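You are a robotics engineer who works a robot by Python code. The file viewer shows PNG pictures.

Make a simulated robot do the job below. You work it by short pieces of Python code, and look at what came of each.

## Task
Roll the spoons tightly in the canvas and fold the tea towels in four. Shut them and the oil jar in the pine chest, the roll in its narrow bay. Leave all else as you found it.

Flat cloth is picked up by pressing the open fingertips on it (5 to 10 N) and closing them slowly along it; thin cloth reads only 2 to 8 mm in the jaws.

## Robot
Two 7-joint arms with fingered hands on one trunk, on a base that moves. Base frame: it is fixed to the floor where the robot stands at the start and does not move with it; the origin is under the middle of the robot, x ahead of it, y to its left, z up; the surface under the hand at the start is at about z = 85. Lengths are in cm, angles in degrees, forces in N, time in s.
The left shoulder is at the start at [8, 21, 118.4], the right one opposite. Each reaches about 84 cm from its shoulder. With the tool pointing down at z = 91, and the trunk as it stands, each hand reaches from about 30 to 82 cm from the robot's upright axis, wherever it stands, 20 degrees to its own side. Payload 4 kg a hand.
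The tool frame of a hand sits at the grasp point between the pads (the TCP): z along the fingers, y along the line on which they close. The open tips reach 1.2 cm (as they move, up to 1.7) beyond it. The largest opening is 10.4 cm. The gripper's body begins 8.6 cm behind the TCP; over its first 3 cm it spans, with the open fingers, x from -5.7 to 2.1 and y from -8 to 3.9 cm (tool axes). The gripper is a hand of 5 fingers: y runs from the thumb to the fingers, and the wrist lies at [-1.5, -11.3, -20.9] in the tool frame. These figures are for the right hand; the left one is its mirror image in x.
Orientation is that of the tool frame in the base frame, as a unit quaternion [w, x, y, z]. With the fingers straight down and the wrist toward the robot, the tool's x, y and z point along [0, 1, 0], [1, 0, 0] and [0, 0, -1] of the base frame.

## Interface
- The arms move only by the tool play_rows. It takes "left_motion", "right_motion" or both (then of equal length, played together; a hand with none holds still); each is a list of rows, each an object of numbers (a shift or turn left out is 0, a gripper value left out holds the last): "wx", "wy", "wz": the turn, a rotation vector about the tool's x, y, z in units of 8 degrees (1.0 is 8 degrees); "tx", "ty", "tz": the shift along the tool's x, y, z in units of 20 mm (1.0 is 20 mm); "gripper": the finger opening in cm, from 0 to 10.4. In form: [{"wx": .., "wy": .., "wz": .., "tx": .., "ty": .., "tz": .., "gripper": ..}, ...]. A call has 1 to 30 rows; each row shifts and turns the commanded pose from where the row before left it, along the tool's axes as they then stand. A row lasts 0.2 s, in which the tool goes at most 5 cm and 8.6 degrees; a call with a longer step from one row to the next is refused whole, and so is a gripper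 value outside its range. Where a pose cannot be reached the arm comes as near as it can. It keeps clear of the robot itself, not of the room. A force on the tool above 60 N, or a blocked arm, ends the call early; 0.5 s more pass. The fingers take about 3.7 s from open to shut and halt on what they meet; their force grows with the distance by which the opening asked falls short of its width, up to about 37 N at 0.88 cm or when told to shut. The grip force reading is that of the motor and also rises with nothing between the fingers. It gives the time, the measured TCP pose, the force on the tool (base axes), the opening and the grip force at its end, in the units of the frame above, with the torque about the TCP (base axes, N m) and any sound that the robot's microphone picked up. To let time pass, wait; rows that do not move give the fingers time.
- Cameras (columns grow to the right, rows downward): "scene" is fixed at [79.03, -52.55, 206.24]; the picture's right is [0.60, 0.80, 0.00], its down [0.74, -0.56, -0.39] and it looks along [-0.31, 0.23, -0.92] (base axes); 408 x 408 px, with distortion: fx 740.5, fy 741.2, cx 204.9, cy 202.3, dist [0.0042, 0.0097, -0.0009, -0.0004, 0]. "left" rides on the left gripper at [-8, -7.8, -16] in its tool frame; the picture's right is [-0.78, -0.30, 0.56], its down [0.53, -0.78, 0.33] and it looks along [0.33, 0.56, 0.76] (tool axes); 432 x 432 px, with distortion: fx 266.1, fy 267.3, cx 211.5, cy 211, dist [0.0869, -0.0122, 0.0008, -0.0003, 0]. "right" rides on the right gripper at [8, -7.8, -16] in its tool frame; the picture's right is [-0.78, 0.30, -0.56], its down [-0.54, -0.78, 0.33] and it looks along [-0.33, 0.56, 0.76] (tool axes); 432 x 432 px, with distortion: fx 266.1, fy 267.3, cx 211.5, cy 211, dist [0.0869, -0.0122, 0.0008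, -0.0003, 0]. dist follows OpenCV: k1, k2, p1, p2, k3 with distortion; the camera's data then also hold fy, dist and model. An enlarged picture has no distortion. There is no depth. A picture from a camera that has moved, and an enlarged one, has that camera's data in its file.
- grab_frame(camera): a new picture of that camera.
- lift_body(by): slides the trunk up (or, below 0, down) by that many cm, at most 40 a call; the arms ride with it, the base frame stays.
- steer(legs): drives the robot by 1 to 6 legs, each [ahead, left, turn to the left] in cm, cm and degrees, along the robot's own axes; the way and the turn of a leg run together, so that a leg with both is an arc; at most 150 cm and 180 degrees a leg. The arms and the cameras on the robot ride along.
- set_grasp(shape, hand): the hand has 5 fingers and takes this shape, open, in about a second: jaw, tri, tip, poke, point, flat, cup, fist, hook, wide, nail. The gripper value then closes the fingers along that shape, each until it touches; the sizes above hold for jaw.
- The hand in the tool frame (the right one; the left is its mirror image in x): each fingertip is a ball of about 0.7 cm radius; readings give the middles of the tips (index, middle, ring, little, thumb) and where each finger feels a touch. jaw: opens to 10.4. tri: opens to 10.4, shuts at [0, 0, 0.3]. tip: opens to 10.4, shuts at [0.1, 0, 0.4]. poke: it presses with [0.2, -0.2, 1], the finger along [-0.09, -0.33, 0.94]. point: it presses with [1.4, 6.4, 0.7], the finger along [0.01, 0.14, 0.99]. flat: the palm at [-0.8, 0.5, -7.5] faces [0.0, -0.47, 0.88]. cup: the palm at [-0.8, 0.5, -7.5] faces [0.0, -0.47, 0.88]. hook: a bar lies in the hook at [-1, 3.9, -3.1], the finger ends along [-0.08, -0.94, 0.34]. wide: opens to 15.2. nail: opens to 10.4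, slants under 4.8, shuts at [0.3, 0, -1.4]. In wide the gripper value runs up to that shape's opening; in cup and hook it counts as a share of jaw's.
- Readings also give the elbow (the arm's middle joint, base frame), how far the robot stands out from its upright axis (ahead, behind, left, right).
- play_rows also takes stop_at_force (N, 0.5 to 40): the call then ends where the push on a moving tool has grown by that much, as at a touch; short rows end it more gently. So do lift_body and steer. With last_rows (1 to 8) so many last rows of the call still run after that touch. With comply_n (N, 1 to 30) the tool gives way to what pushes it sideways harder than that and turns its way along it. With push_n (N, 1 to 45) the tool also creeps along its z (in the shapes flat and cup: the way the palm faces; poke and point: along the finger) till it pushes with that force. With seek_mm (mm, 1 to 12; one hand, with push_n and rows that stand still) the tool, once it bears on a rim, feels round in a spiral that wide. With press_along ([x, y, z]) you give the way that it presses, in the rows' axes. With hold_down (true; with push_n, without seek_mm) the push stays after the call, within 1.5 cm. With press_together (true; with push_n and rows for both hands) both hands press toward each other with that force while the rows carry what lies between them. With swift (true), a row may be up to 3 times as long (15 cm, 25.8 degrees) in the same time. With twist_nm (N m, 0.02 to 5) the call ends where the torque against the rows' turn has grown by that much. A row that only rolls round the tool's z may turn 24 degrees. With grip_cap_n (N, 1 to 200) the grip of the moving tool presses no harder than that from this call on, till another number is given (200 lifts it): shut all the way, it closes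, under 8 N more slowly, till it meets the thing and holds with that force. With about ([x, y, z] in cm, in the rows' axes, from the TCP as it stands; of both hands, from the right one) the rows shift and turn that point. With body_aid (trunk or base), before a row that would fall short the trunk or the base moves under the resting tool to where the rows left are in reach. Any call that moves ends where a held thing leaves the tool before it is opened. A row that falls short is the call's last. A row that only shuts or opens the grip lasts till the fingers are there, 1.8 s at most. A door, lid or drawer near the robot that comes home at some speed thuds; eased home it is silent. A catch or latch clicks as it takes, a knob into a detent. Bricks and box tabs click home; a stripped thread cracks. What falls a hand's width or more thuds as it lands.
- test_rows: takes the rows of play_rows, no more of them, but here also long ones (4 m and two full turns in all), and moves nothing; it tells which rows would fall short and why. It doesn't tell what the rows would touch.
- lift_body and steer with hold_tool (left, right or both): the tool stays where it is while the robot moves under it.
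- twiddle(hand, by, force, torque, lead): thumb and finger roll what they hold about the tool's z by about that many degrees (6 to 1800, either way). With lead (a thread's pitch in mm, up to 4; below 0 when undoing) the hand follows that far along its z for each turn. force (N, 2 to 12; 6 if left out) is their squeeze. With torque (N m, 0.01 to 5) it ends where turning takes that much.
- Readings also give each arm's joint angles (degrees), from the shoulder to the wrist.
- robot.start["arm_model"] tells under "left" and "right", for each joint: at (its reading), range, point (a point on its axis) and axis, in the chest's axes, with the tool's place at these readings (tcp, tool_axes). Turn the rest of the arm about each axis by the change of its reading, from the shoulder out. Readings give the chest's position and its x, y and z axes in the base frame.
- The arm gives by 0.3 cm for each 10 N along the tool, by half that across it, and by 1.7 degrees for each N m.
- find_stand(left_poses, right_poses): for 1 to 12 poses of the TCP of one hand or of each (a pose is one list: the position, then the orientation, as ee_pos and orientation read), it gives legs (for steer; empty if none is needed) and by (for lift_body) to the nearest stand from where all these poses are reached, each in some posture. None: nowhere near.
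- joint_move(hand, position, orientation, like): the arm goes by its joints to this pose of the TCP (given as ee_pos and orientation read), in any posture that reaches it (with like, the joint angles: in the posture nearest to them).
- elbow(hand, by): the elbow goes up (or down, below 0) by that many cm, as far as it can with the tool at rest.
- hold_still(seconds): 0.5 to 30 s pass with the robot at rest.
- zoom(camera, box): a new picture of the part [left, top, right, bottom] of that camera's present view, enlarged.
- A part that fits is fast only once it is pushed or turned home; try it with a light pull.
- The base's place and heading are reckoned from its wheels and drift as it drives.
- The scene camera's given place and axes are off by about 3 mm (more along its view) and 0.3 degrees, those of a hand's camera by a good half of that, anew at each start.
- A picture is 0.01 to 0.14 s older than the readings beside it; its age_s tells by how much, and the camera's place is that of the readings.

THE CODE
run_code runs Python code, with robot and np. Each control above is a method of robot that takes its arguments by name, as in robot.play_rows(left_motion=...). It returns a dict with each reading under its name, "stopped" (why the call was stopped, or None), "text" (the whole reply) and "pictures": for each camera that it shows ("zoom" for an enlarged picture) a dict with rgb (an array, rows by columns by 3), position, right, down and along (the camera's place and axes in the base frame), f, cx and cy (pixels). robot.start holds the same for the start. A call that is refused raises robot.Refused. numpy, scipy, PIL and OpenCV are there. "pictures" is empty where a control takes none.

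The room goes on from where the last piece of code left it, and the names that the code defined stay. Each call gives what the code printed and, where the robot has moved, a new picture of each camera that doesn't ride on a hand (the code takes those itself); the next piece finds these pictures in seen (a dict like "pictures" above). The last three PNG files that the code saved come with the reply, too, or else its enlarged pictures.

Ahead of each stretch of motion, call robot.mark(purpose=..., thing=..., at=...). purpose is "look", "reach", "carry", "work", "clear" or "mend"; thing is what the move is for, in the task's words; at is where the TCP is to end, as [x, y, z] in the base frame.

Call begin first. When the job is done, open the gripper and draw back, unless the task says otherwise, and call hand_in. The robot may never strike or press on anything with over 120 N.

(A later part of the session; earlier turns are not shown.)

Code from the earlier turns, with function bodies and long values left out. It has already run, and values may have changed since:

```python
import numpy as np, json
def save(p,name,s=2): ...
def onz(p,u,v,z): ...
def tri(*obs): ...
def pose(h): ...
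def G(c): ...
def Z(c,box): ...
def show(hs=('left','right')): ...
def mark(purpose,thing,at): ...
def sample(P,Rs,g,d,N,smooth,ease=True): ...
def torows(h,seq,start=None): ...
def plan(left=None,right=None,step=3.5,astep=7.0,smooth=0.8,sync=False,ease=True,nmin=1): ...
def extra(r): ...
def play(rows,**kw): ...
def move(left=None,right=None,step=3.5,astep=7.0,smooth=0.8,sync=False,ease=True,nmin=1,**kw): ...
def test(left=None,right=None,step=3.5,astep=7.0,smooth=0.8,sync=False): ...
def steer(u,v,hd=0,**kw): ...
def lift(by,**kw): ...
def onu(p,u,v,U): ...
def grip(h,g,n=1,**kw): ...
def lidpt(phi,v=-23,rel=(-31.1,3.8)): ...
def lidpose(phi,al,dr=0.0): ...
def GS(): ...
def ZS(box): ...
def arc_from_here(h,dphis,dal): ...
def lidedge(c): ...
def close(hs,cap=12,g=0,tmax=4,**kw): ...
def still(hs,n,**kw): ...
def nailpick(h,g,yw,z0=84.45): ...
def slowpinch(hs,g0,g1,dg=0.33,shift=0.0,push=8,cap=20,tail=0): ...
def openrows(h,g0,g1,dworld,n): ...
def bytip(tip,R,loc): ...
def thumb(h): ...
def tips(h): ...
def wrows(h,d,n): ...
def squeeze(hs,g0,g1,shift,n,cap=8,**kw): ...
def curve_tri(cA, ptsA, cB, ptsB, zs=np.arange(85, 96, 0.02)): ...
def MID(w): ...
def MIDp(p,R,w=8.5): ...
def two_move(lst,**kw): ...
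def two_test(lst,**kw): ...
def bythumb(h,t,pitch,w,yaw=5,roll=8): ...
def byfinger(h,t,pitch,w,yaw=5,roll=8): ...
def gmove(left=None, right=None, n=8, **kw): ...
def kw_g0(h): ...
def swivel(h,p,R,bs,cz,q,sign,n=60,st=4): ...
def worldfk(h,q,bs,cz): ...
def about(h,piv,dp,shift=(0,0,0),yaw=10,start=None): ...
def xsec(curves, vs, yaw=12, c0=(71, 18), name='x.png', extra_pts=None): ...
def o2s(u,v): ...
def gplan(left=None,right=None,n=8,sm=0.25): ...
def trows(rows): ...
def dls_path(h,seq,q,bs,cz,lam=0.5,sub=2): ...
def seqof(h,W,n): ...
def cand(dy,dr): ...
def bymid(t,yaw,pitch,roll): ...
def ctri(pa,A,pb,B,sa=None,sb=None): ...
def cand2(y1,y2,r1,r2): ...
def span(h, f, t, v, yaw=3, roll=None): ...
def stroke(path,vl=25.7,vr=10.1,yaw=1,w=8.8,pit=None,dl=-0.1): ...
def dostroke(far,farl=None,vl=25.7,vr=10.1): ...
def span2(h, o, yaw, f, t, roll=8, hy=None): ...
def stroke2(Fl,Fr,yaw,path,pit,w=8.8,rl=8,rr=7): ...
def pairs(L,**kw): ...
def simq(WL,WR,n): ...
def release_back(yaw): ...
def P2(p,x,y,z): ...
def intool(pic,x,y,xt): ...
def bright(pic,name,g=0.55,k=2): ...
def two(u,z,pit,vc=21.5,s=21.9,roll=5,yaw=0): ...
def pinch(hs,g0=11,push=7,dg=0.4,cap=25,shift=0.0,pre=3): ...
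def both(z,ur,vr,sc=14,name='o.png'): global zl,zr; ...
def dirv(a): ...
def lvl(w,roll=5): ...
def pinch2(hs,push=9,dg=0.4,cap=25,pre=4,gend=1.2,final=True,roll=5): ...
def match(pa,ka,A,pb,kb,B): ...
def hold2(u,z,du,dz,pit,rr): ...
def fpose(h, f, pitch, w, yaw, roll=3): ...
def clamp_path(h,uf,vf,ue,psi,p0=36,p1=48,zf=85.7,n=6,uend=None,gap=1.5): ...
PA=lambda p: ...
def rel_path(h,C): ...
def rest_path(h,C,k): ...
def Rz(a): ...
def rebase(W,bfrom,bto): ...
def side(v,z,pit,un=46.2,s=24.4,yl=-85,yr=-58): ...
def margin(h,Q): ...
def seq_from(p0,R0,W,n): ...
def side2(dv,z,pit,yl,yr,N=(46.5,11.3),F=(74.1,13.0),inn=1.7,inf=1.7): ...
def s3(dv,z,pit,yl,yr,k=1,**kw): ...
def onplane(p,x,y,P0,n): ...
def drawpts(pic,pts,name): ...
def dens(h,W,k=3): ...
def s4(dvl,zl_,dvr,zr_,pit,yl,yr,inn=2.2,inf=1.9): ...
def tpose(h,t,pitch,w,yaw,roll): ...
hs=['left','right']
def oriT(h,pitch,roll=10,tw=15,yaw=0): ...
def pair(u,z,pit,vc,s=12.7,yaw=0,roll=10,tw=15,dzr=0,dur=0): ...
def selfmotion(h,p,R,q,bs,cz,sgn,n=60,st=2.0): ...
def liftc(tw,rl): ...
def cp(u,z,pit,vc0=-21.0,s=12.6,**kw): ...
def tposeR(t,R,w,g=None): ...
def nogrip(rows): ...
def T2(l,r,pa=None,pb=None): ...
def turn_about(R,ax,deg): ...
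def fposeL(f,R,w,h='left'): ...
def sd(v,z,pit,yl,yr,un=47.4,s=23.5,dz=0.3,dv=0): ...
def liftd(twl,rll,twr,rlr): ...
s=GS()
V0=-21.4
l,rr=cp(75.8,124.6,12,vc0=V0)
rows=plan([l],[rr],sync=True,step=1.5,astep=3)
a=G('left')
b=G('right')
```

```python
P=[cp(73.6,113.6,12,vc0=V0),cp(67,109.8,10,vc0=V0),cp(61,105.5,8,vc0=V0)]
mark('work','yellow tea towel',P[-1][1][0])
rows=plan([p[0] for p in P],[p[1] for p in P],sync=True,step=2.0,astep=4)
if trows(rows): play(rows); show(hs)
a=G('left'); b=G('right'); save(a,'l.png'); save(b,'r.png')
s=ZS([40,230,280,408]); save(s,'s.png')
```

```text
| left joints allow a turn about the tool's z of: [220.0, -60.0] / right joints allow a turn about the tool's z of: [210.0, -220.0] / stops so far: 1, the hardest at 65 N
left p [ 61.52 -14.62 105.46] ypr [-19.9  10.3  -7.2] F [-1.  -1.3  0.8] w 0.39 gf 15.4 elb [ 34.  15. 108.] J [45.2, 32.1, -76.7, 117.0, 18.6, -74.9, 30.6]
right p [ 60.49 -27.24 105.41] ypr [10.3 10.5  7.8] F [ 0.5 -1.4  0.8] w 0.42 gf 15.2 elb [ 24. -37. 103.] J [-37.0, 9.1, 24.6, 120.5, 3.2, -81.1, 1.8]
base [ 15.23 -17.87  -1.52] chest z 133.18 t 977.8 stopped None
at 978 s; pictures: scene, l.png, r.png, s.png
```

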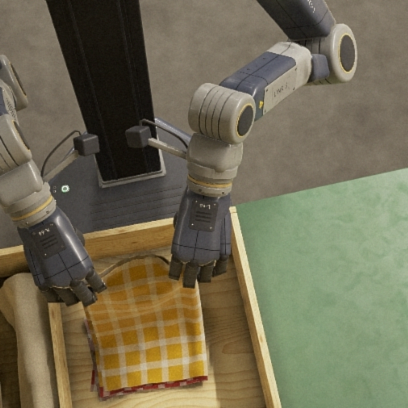

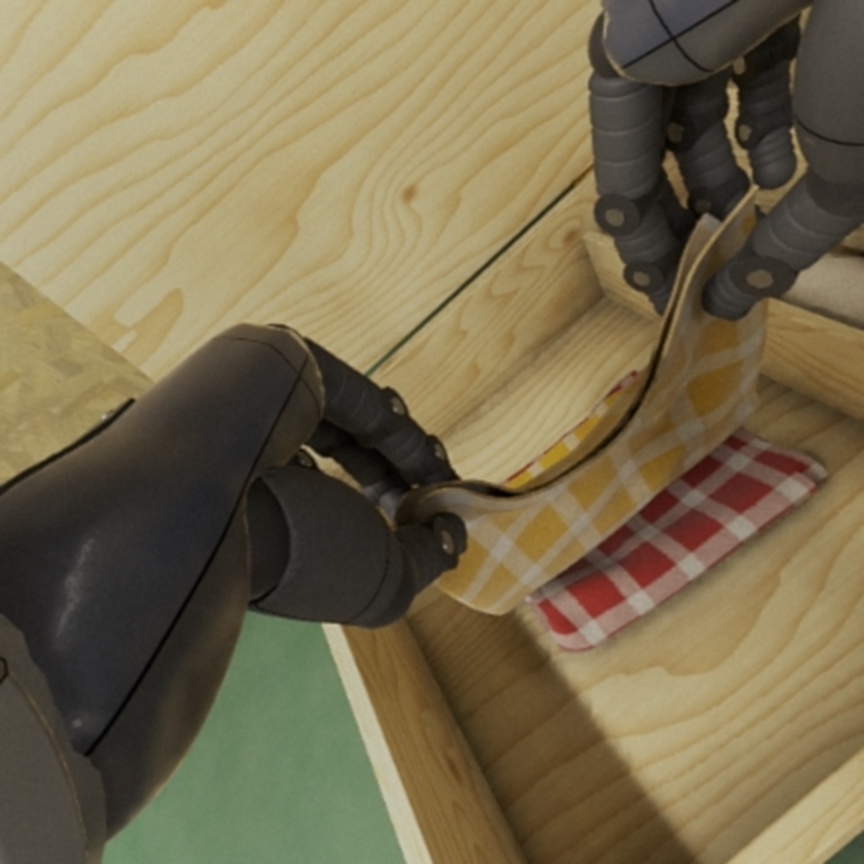

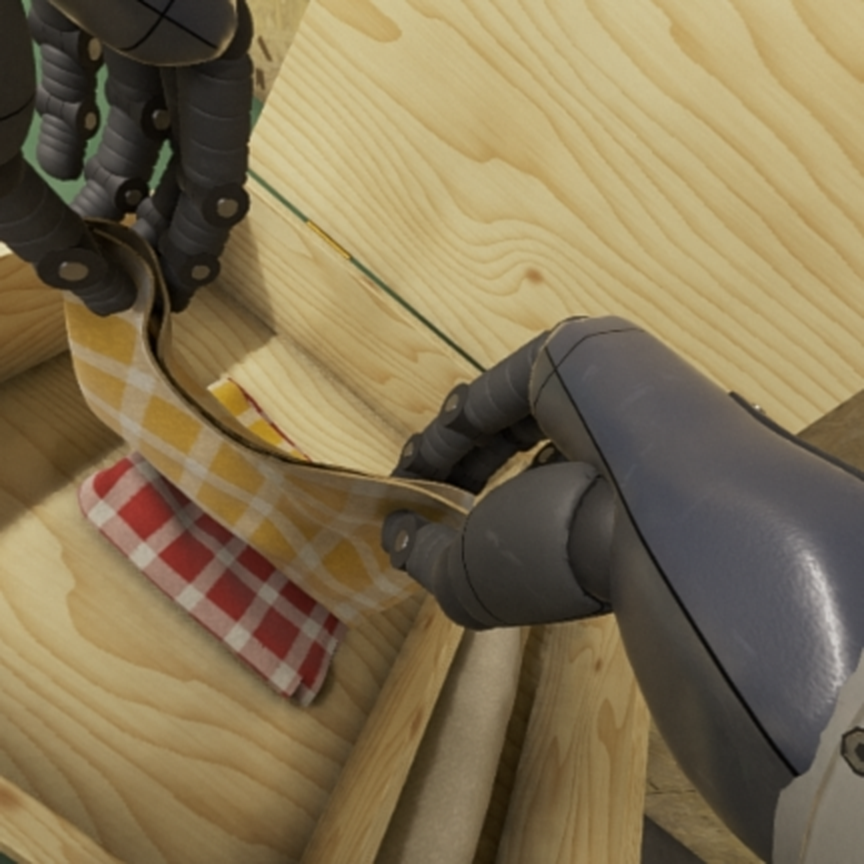

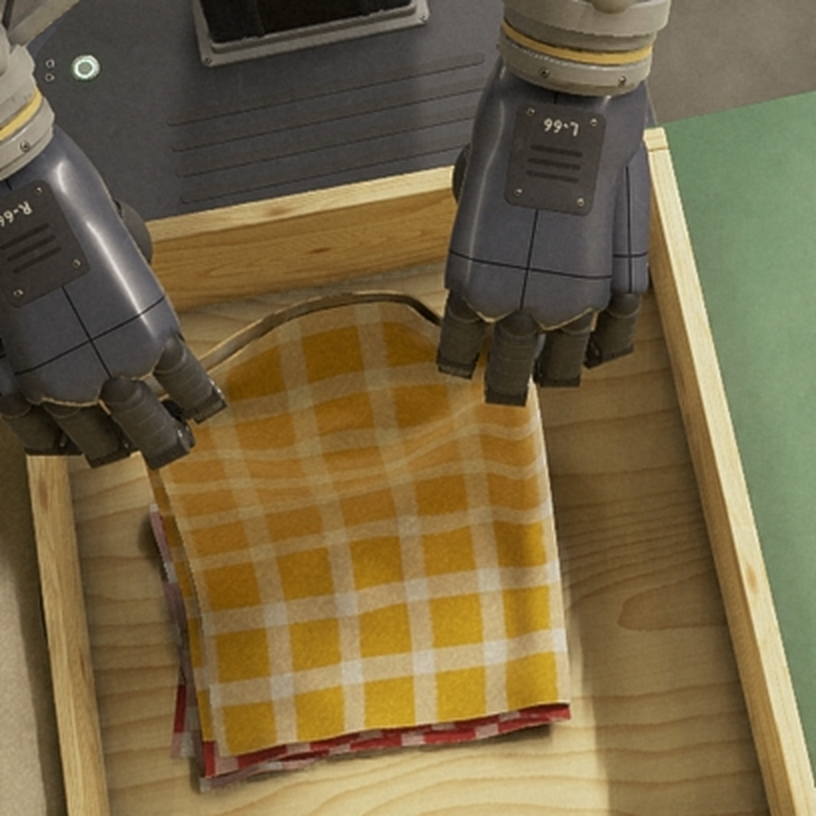

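```python
s=ZS([40,230,280,408])
k=s['rgb'].shape[1]/816
print(s['rgb'].shape)
for nm,(x,y) in dict(hemL=(570,703),hemR=(222,754),hemM=(400,724),redL=(570,716),redR=(205,778)).items():
    print(nm,onz(s,x*k,y*k,87.6).round(1))
print('hand cam hemL',onz(b,228/2,379/2,87.6).round(1),' hemR',onz(a,632/2,376/2,87.6).round(1))
```

```text
(408, 408, 3)
hemL [ 74.2 -12.1  87.6]
hemR [ 72.7 -28.3  87.6]
hemM [ 73.3 -20.   87.6]
redL [ 74.8 -12.3  87.6]
redR [ 73.6 -29.3  87.6]
hand cam hemL [ 74.8 -14.   87.6]  hemR [ 72.7 -30.5  87.6]
at 978 s; pictures: 1591_zoom.png
```

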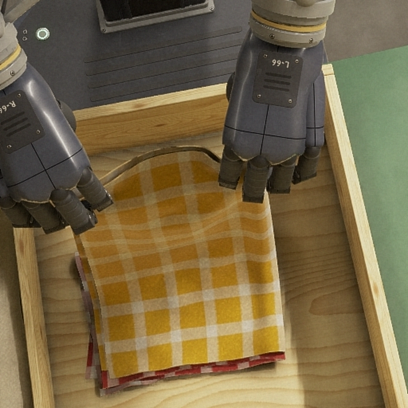

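```python
uh=73.6; dz=1.3; V0=-21.7
P=[cp(55.5,100.6,5,vc0=-21.5)]+[cp(uh+du,z+dz,p,vc0=V0) for du,z,p in ((-16.5,97.6,3),(-13.5,96.6,-1),(-10.6,95.6,-7),(-7.6,93.8,-13),(-5.2,91.3,-17))]
mark('work','yellow tea towel',P[-1][1][0])
rows=plan([p[0] for p in P],[p[1] for p in P],sync=True,step=1.8,astep=4)
print(len(rows['left_motion']))
if trows(rows): play(rows); show(hs)
a=G('left'); b=G('right'); save(a,'l.png'); save(b,'r.png')
s=ZS([40,230,280,408]); save(s,'s.png')
```

```text
14
  | left joints allow a turn about the tool's z of: [80.0, -110.0] / right joints allow a turn about the tool's z of: [110.0, -90.0] / stops so far: 1, the hardest at 65 N
left p [ 68.85 -15.62  92.68] ypr [-19.7 -13.3 -14.3] F [-1.4  1.   1.6] w 0.39 gf 15.4 elb [ 42.  12. 111.] J [23.8, 44.1, -64.3, 72.5, 42.9, -67.6, 23.3]
right p [ 67.85 -28.3   92.58] ypr [ 10.8 -14.   13.7] F [-1.1 -1.6  0. ] w 0.42 gf 14.6 elb [ 34. -33. 106.] J [-26.5, 29.3, 29.3, 77.3, 2.6, -82.9, -8.4]
base [ 15.23 -17.87  -1.52] chest z 133.2 t 981.3 stopped None
at 981 s; pictures: scene, l.png, r.png, s.png
```

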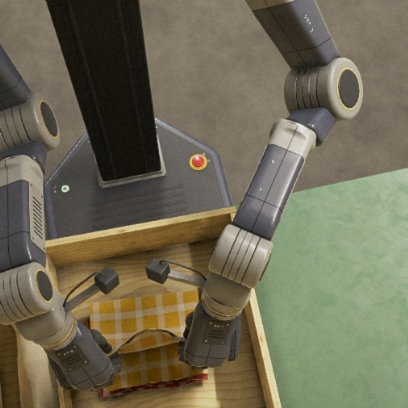

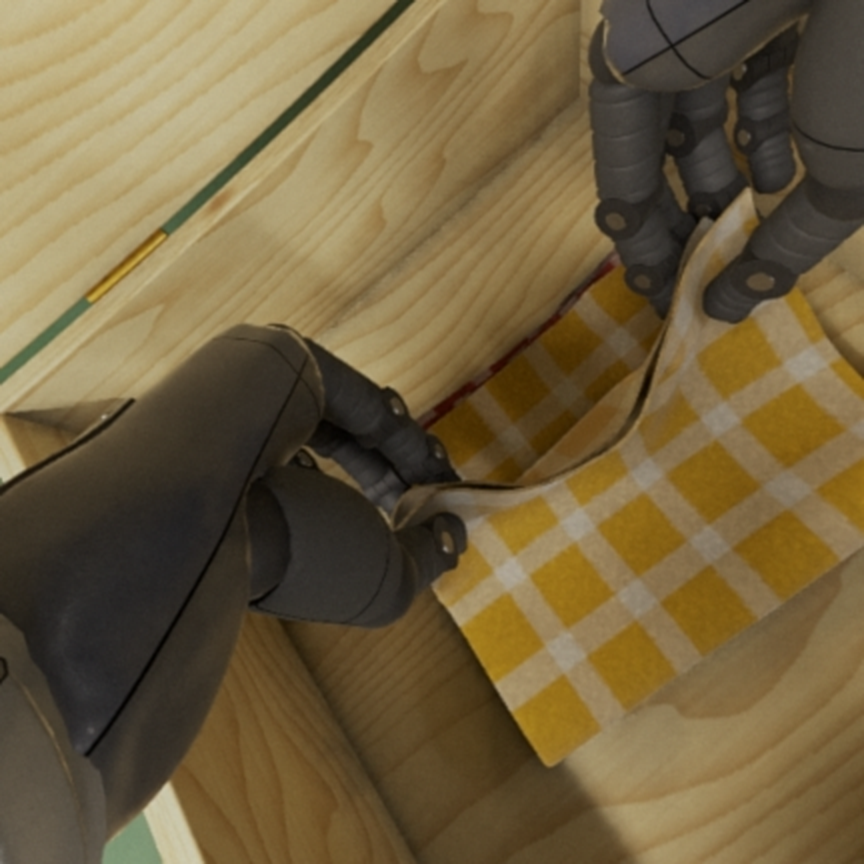

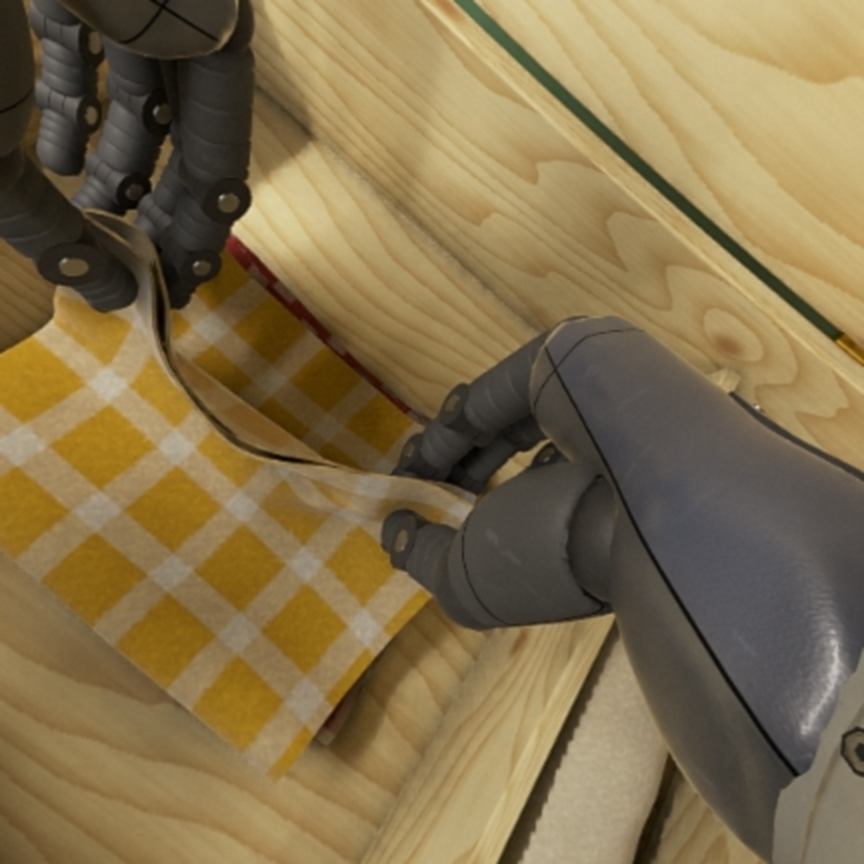

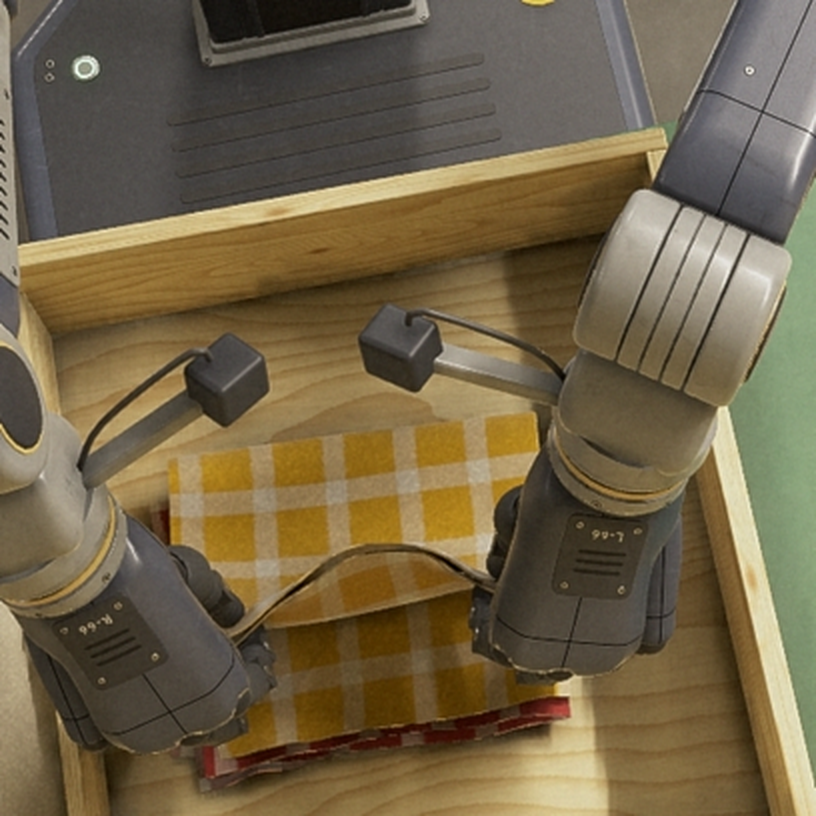

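```python
s=ZS([40,230,280,408])
print('fold L', onz(a,550/2,767/2,89.3).round(1), 'fold R', onz(b,277/2,778/2,89.3).round(1))
print(tri((a,550/2,767/2),(s,535/2,411/2)), tri((b,277/2,778/2),(s,169/2,458/2)))
for h in hs: print(h,np.round(tips(h),1))
# stripe crossings on the flap
print(tri((a,565/2,655/2),(s,503/2,467/2)))
both(89.3,(54,80),(-38,-8),20,'both.png')
```

```text
fold L [ 60.8 -12.7  89.3] fold R [ 58.8 -29.8  89.3]
(array([ 59.06, -10.53,  81.96]), [0.61, 0.61]) (array([ 61.55, -27.35,  99.66]), [0.41, 0.41])
left [[ 69.5 -16.7  92.2]
 [ 69.8 -14.9  91.9]
 [ 70.  -13.1  92. ]
 [ 71.  -11.6  92.7]
 [ 68.3 -15.6  92.7]]
right [[ 68.6 -27.4  92.1]
 [ 68.8 -29.   91.7]
 [ 68.7 -30.9  91.9]
 [ 69.3 -32.7  92.5]
 [ 67.5 -28.2  92.7]]
(array([ 61.96, -13.76,  83.66]), [1.35, 1.35])
at 981 s; pictures: both.png
```

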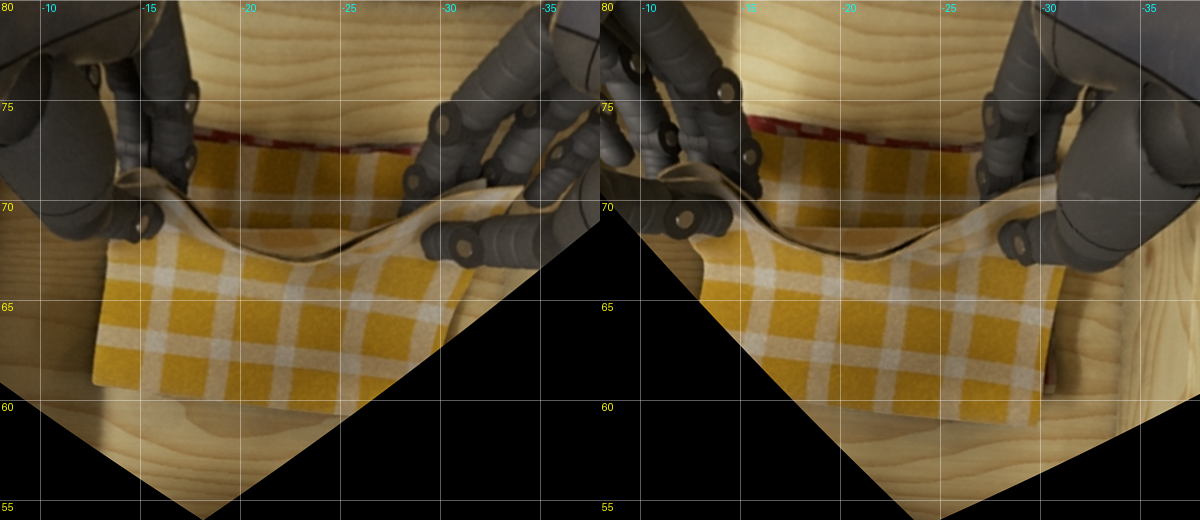

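```python
l,rr=cp(uh-3.3,90.6,-17,vc0=-21.8,s=13.3)
rows=plan([l],[rr],sync=True,step=1.0,astep=3)
if trows(rows): play(rows); show(hs)
a=G('left'); b=G('right'); save(a,'l.png'); save(b,'r.png')
both(89.0,(54,80),(-38,-8),20,'both.png')
for h in hs: print(h,np.round(tips(h),1))
```

```text
| left joints allow a turn about the tool's z of: [70.0, -90.0] / right joints allow a turn about the tool's z of: [100.0, -80.0] / stops so far: 1, the hardest at 65 N
left p [ 70.88 -15.59  90.53] ypr [-19.6 -14.2 -13.9] F [-2.5  1.1  1.3] w 0.39 gf 14.8 elb [ 43.  11. 112.] J [19.9, 45.9, -62.8, 63.8, 44.9, -63.7, 20.1]
right p [ 69.77 -28.74  90.57] ypr [ 10.5 -13.8  14.2] F [-0.4 -1.1 -1. ] w 0.42 gf 14.9 elb [ 35. -33. 107.] J [-24.2, 31.5, 29.4, 70.1, 2.6, -78.1, -10.3]
base [ 15.23 -17.87  -1.52] chest z 133.2 t 982.5 stopped None
left [[ 71.5 -16.6  90. ]
 [ 71.9 -14.9  89.8]
 [ 72.  -13.1  89.8]
 [ 73.  -11.6  90.6]
 [ 70.3 -15.5  90.5]]
right [[ 70.5 -27.8  90.1]
 [ 70.7 -29.5  89.6]
 [ 70.6 -31.3  89.9]
 [ 71.2 -33.1  90.5]
 [ 69.4 -28.6  90.7]]
at 982 s; pictures: scene, l.png, r.png, both.png
```

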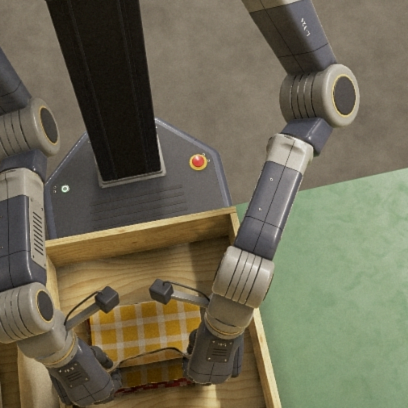

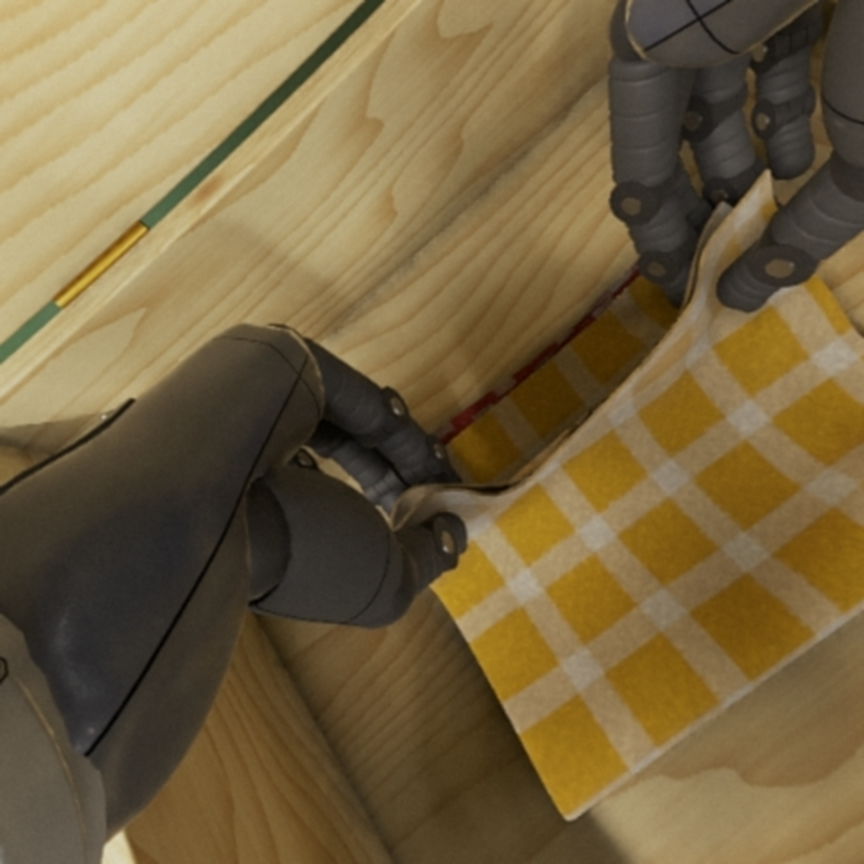

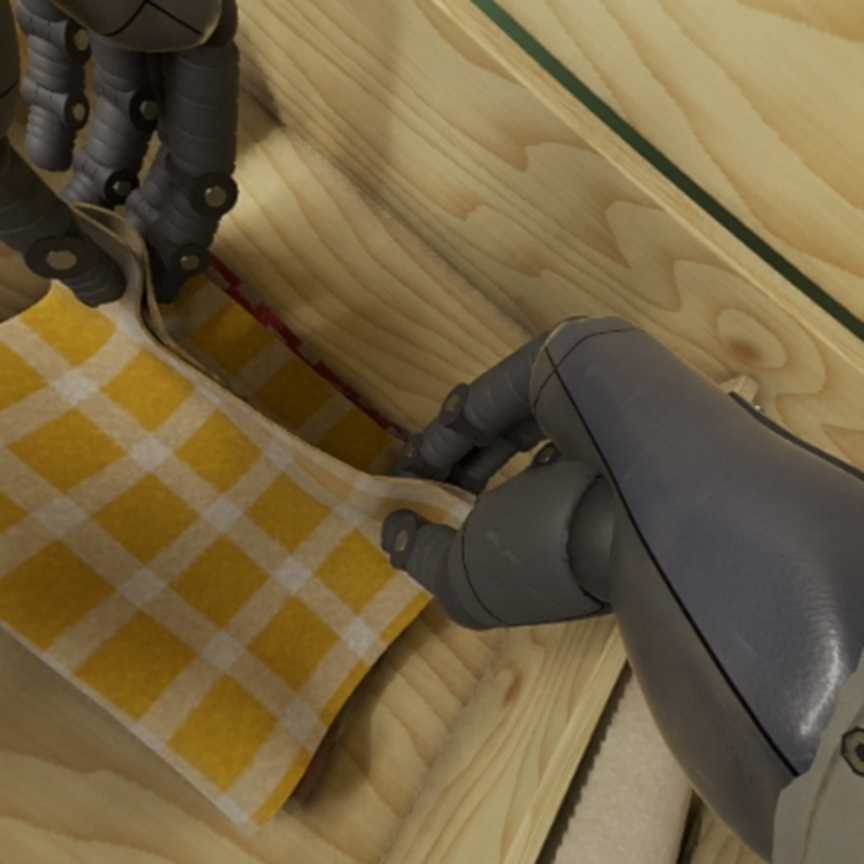

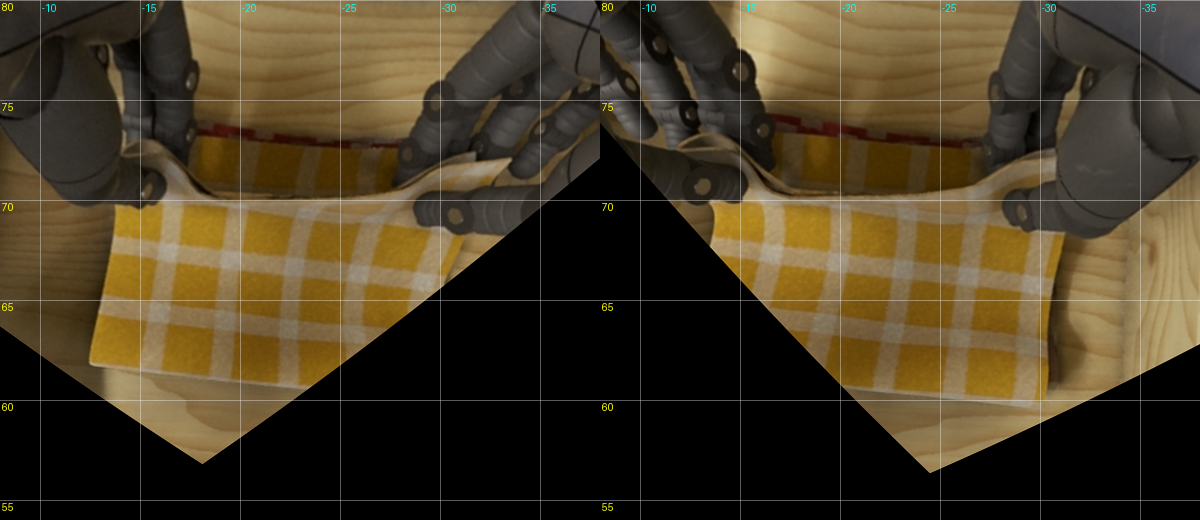

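```python
TH={h:np.array(tips(h)[4]) for h in hs}
def pinW(h,zp,yaw=-4.5):
    t=TH[h].copy(); W=[]
    for z,pit,w,g in ((zp+0.8,-6,0.4,0),(zp+0.15,2,1.2,1.2),(zp,7,3.0,3.0),(zp,10,4.6,4.6)):
        W.append(tposeR((t[0]-0.1,t[1],z),oriT(h,pit,10,15,yaw),w,g))
    return W
WL,WR=pinW('left',88.7),pinW('right',88.7)
mark('clear','yellow tea towel',WR[-1][0])
rows=gplan(WL,WR,n=12)
print([r_['gripper'] for r_ in rows['left_motion']])
if trows(rows): play(rows); show(hs)
for h in hs: print(h,np.round(tips(h),1))
a=G('left'); b=G('right'); save(a,'l.png'); save(b,'r.png')
both(88.5,(54,80),(-38,-8),20,'both.png')
```

```text
[0.26, 0.13, 0.0, 0.4, 0.8, 1.2, 1.8, 2.4, 3.0, 3.53, 4.07, 4.6]
  | left joints allow a turn about the tool's z of: [30.0, -140.0] / right joints allow a turn about the tool's z of: [160.0, -130.0] / stops so far: 1, the hardest at 65 N
left p [ 72.97 -16.43  89.63] ypr [-19.8  12.4  -7.1] F [-0.9 -0.   1.1] w 4.46 gf 0.1 elb [ 36.  11. 107.] J [29.8, 30.7, -68.7, 75.0, 17.2, -38.5, 23.7]
right p [ 72.32 -28.11  89.66] ypr [10.8 12.   6.9] F [ 0.3 -0.4 -1. ] w 4.52 gf 0.1 elb [ 28. -35. 104.] J [-30.6, 16.2, 28.1, 78.9, 10.1, -46.3, -14.5]
base [ 15.23 -17.87  -1.52] chest z 133.18 t 985.4 stopped None
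left [[ 75.6 -18.1  89.9]
 [ 76.2 -16.5  89.7]
 [ 76.8 -14.8  89.9]
 [ 77.3 -13.3  91. ]
 [ 70.2 -15.6  88.7]]
right [[ 75.1 -26.9  90. ]
 [ 75.5 -28.6  89.7]
 [ 75.8 -30.1  90. ]
 [ 76.1 -31.9  91. ]
 [ 69.4 -28.7  88.7]]
at 985 s; pictures: scene, l.png, r.png, both.png
```

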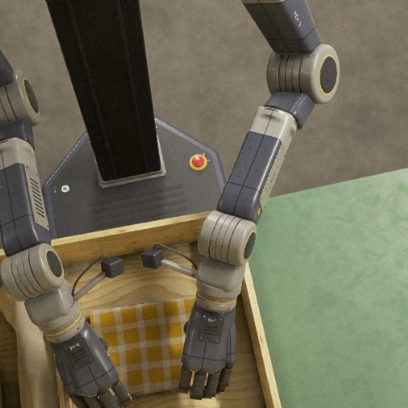

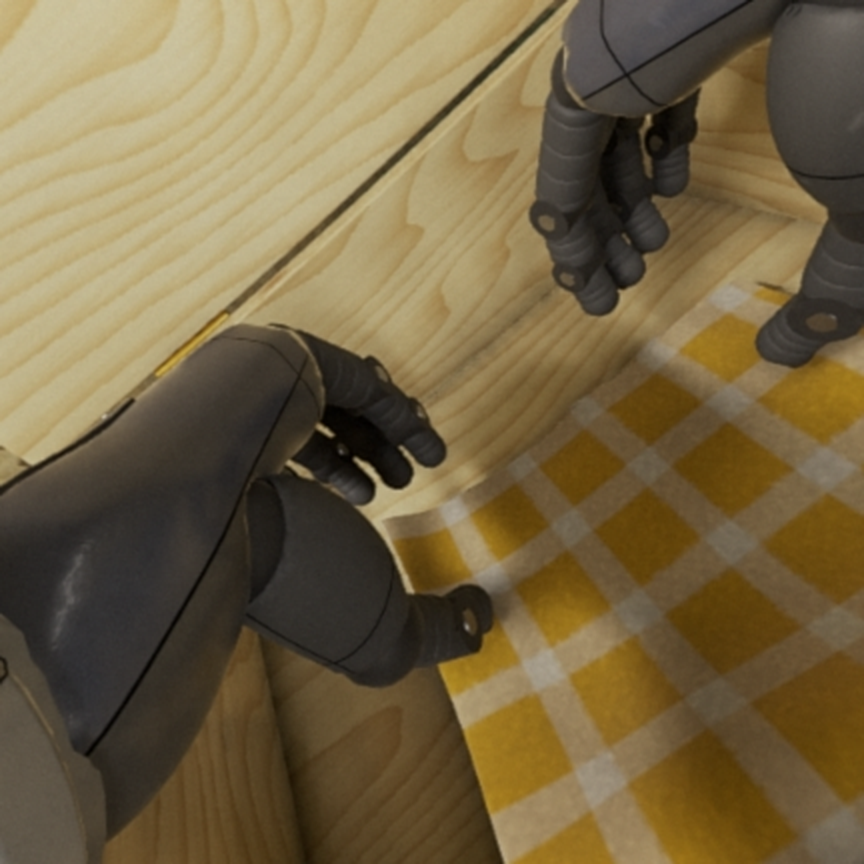

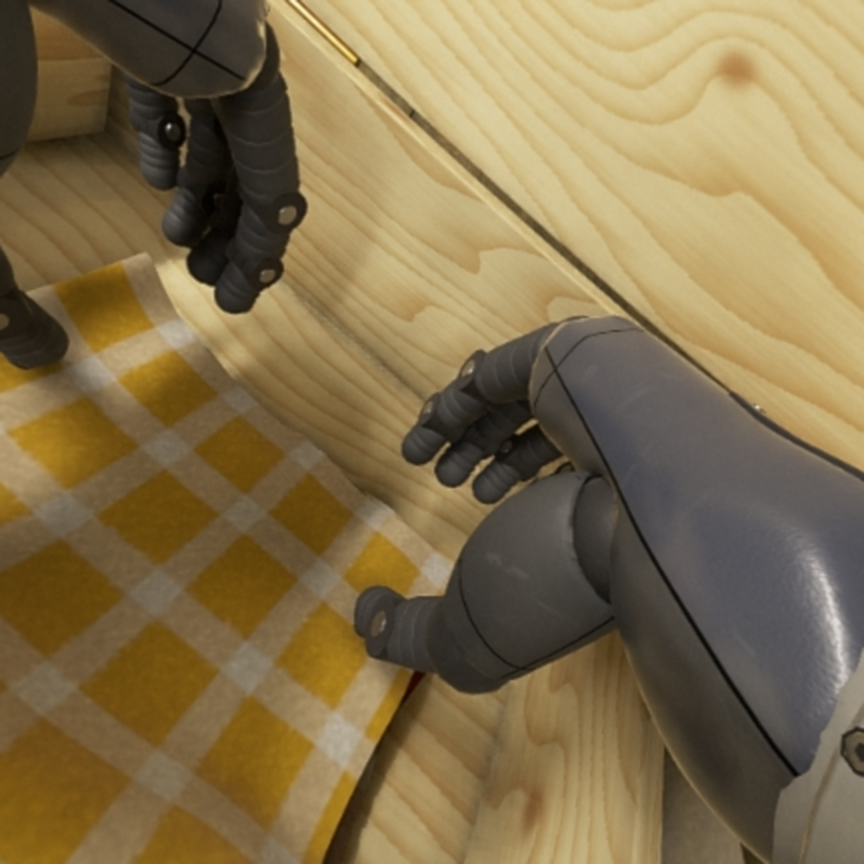

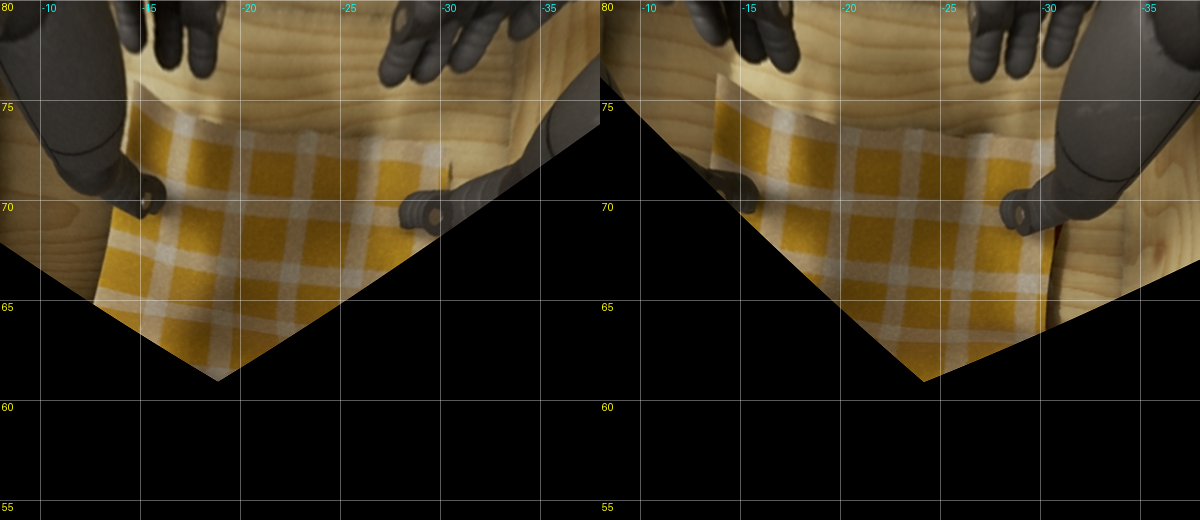

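```python
pl,Rl=pose('left'); pr,Rr=pose('right')
WL=[(pl+np.array([-0.3,0,4]),Rl),(np.array([71.5,-11,103]),oriT('left',5,5,18,-2)),(np.array([71,-3,112]),oriT('left',0,0,20,-1.5))]
WR=[(pr+np.array([-0.3,0,4]),Rr),(np.array([71.0,-30,103]),oriT('right',5,5,18,-2)),(np.array([70.4,-34,112]),oriT('right',0,0,20,-1.5))]
mark('clear','yellow tea towel',WR[-1][0])
rows=plan(WL,WR,sync=True)
if trows(rows): play(rows); show(hs)
s=ZS([40,230,280,408]); save(s,'s.png')
a=G('left'); b=G('right'); save(a,'l.png'); save(b,'r.png')
```

```text
| left joints allow a turn about the tool's z of: [120.0, -170.0] / right joints allow a turn about the tool's z of: [160.0, -120.0] / stops so far: 1, the hardest at 65 N
left p [ 71.05  -3.01 112.04] ypr [-21.3  -0.3  -0. ] F [ 0.5 -0.2  0.2] w 4.47 gf 0.0 elb [ 42.  19. 116.] J [40.2, 58.2, -56.7, 96.6, 46.0, -86.0, 14.8]
right p [ 70.29 -34.09 111.97] ypr [18.6  0.1  0.3] F [ 0.4  0.2 -0.4] w 4.53 gf 0.0 elb [ 41. -33. 110.] J [-19.4, 44.1, 23.7, 96.0, -2.1, -102.7, -24.7]
base [ 15.23 -17.87  -1.52] chest z 133.23 t 987.8 stopped None
at 988 s; pictures: scene, s.png, l.png, r.png
```

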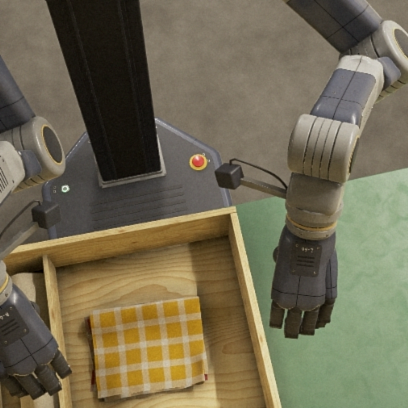

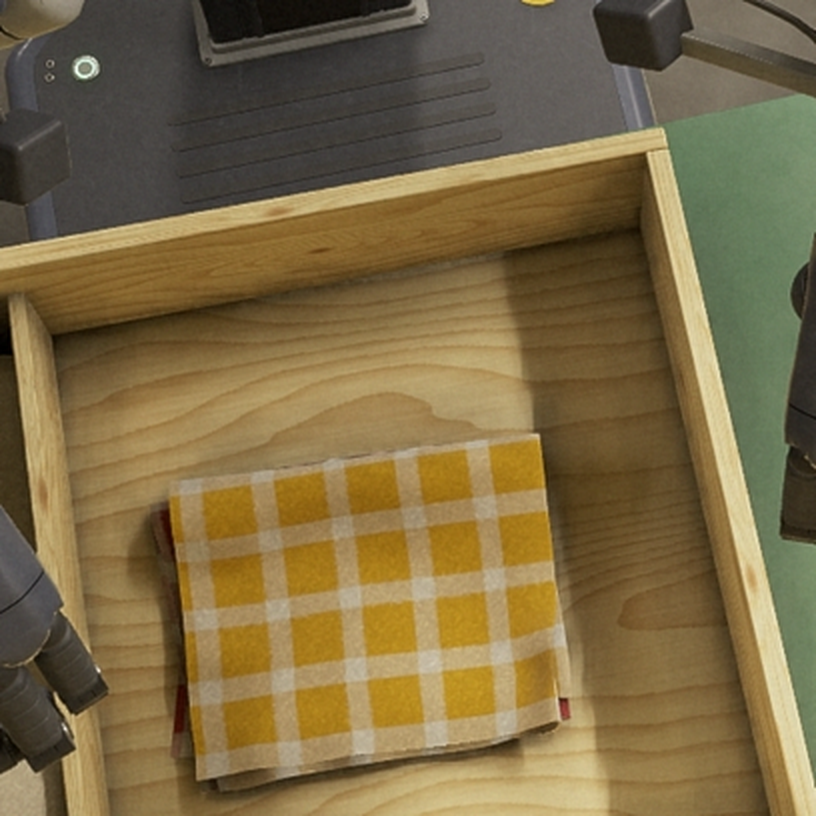

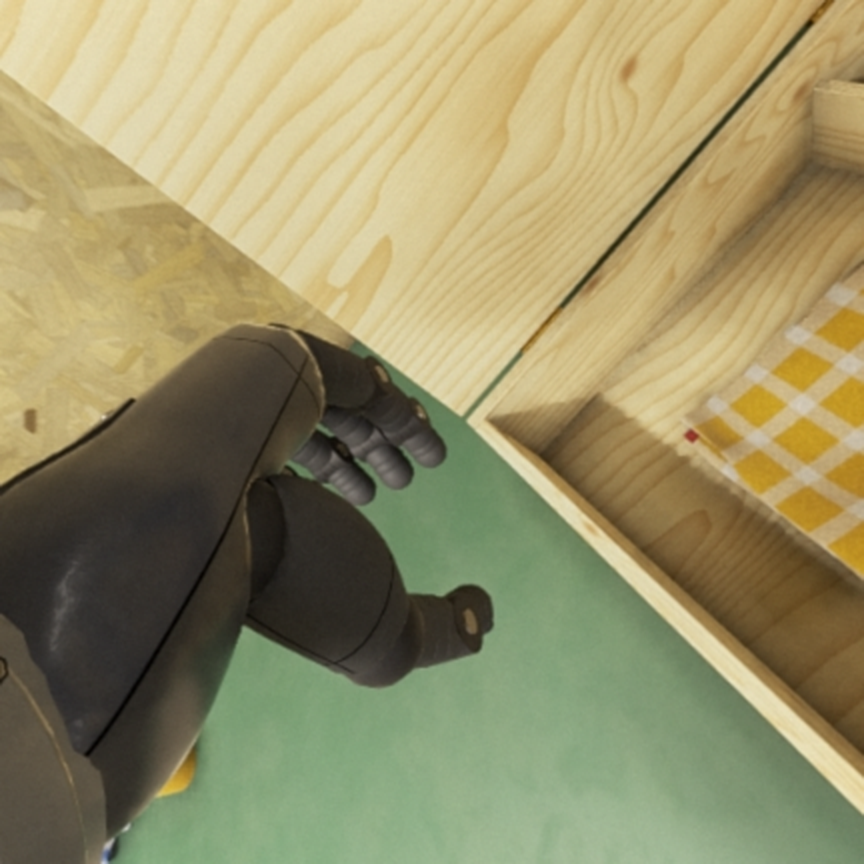

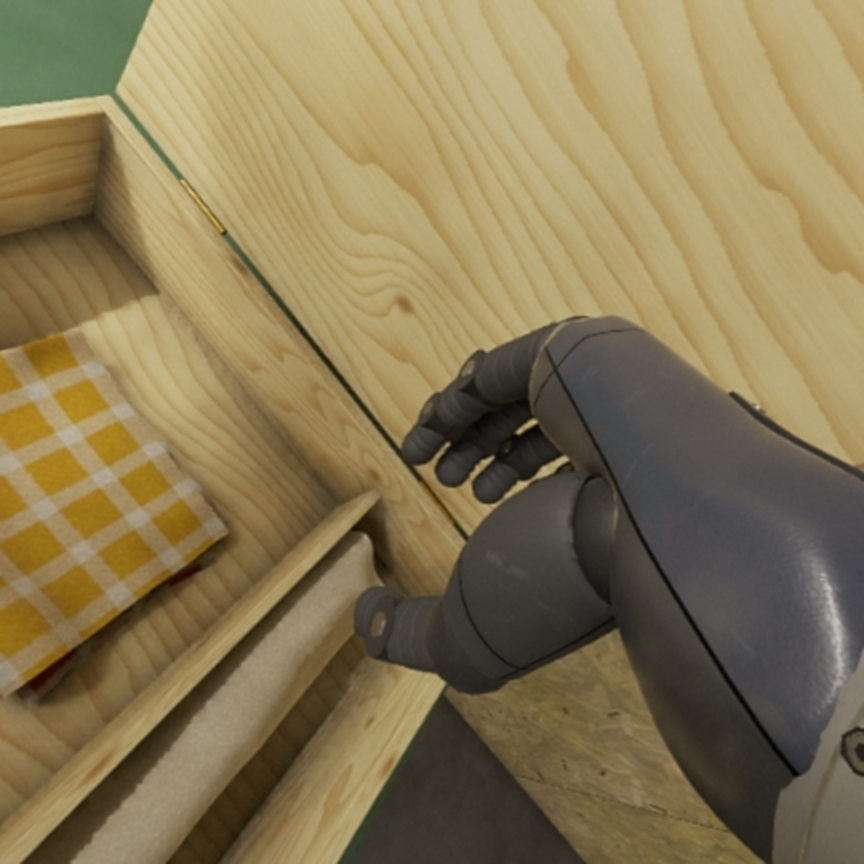

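```python
mark('reach','blue tea towel',(83,39,112))
r=steer(27,55,0); show(hs)
a=G('left'); b=G('right'); save(a,'l.png'); save(b,'r.png')
both(86,(85,115),(38,78),18,'both.png')
```

```text
| stops so far: 1, the hardest at 65 N
left p [ 83.42  71.14 111.99] ypr [-20.2  -0.2  -0.1] F [-1.4  0.6  0.5] w 4.47 gf 0.0 elb [ 54.  93. 116.] J [40.2, 58.1, -56.7, 96.6, 46.0, -85.9, 14.8]
right p [ 83.17  40.1  111.96] ypr [19.5  0.1  0.2] F [-0.7  1.4  1.2] w 4.53 gf 0.1 elb [ 54.  41. 110.] J [-19.4, 44.1, 23.7, 96.0, -2.1, -102.6, -24.6]
base [27.66 55.28 -0.72] chest z 133.23 t 992.6 stopped None
at 993 s; pictures: scene, l.png, r.png, both.png
```

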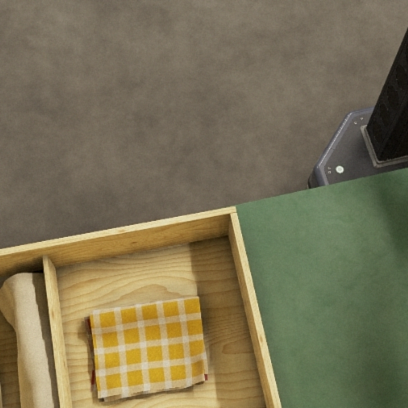

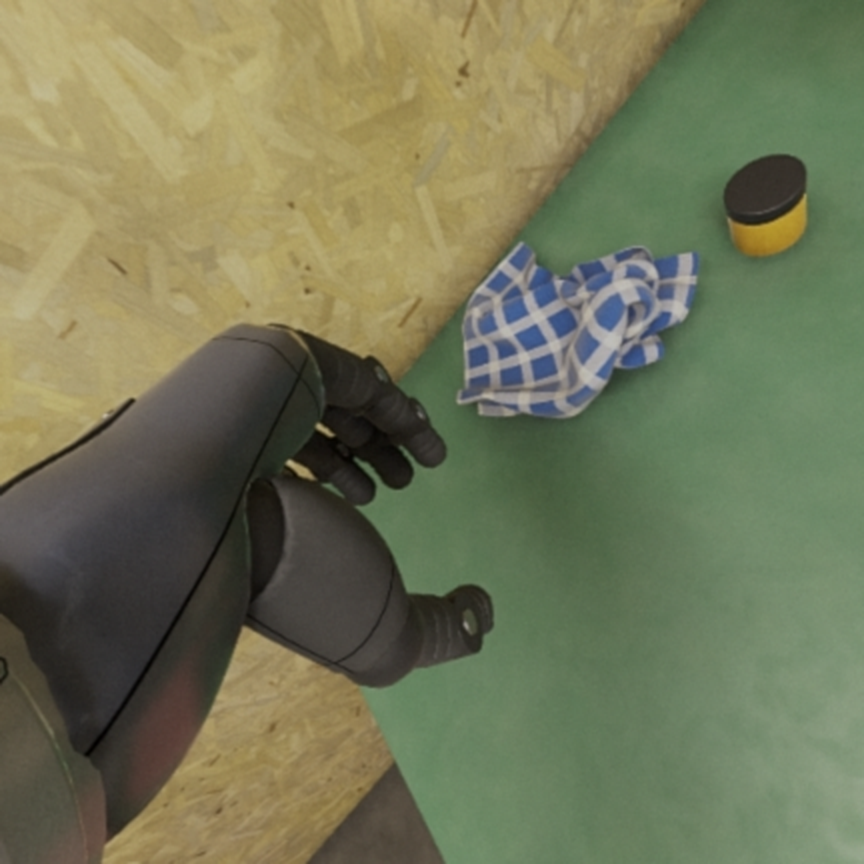

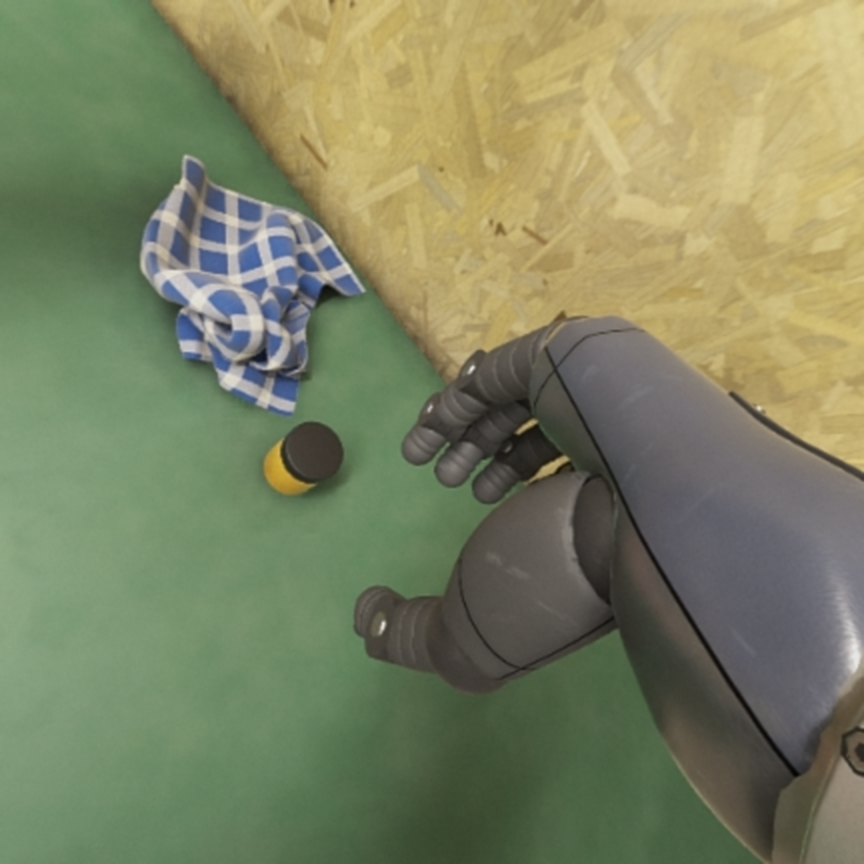

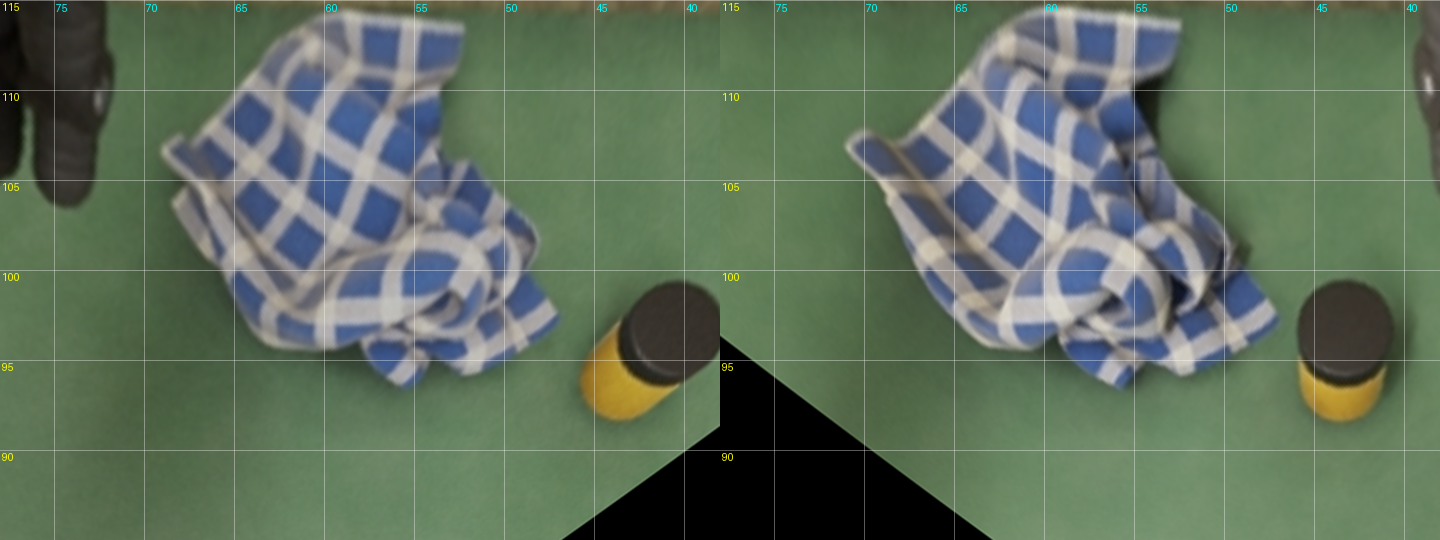

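```python
za=Z('left',[220,95,360,235]); zb=Z('right',[60,72,200,212])
save(za,'za.png'); save(zb,'zb.png')
```

```text
at 993 s; pictures: za.png, zb.png
```

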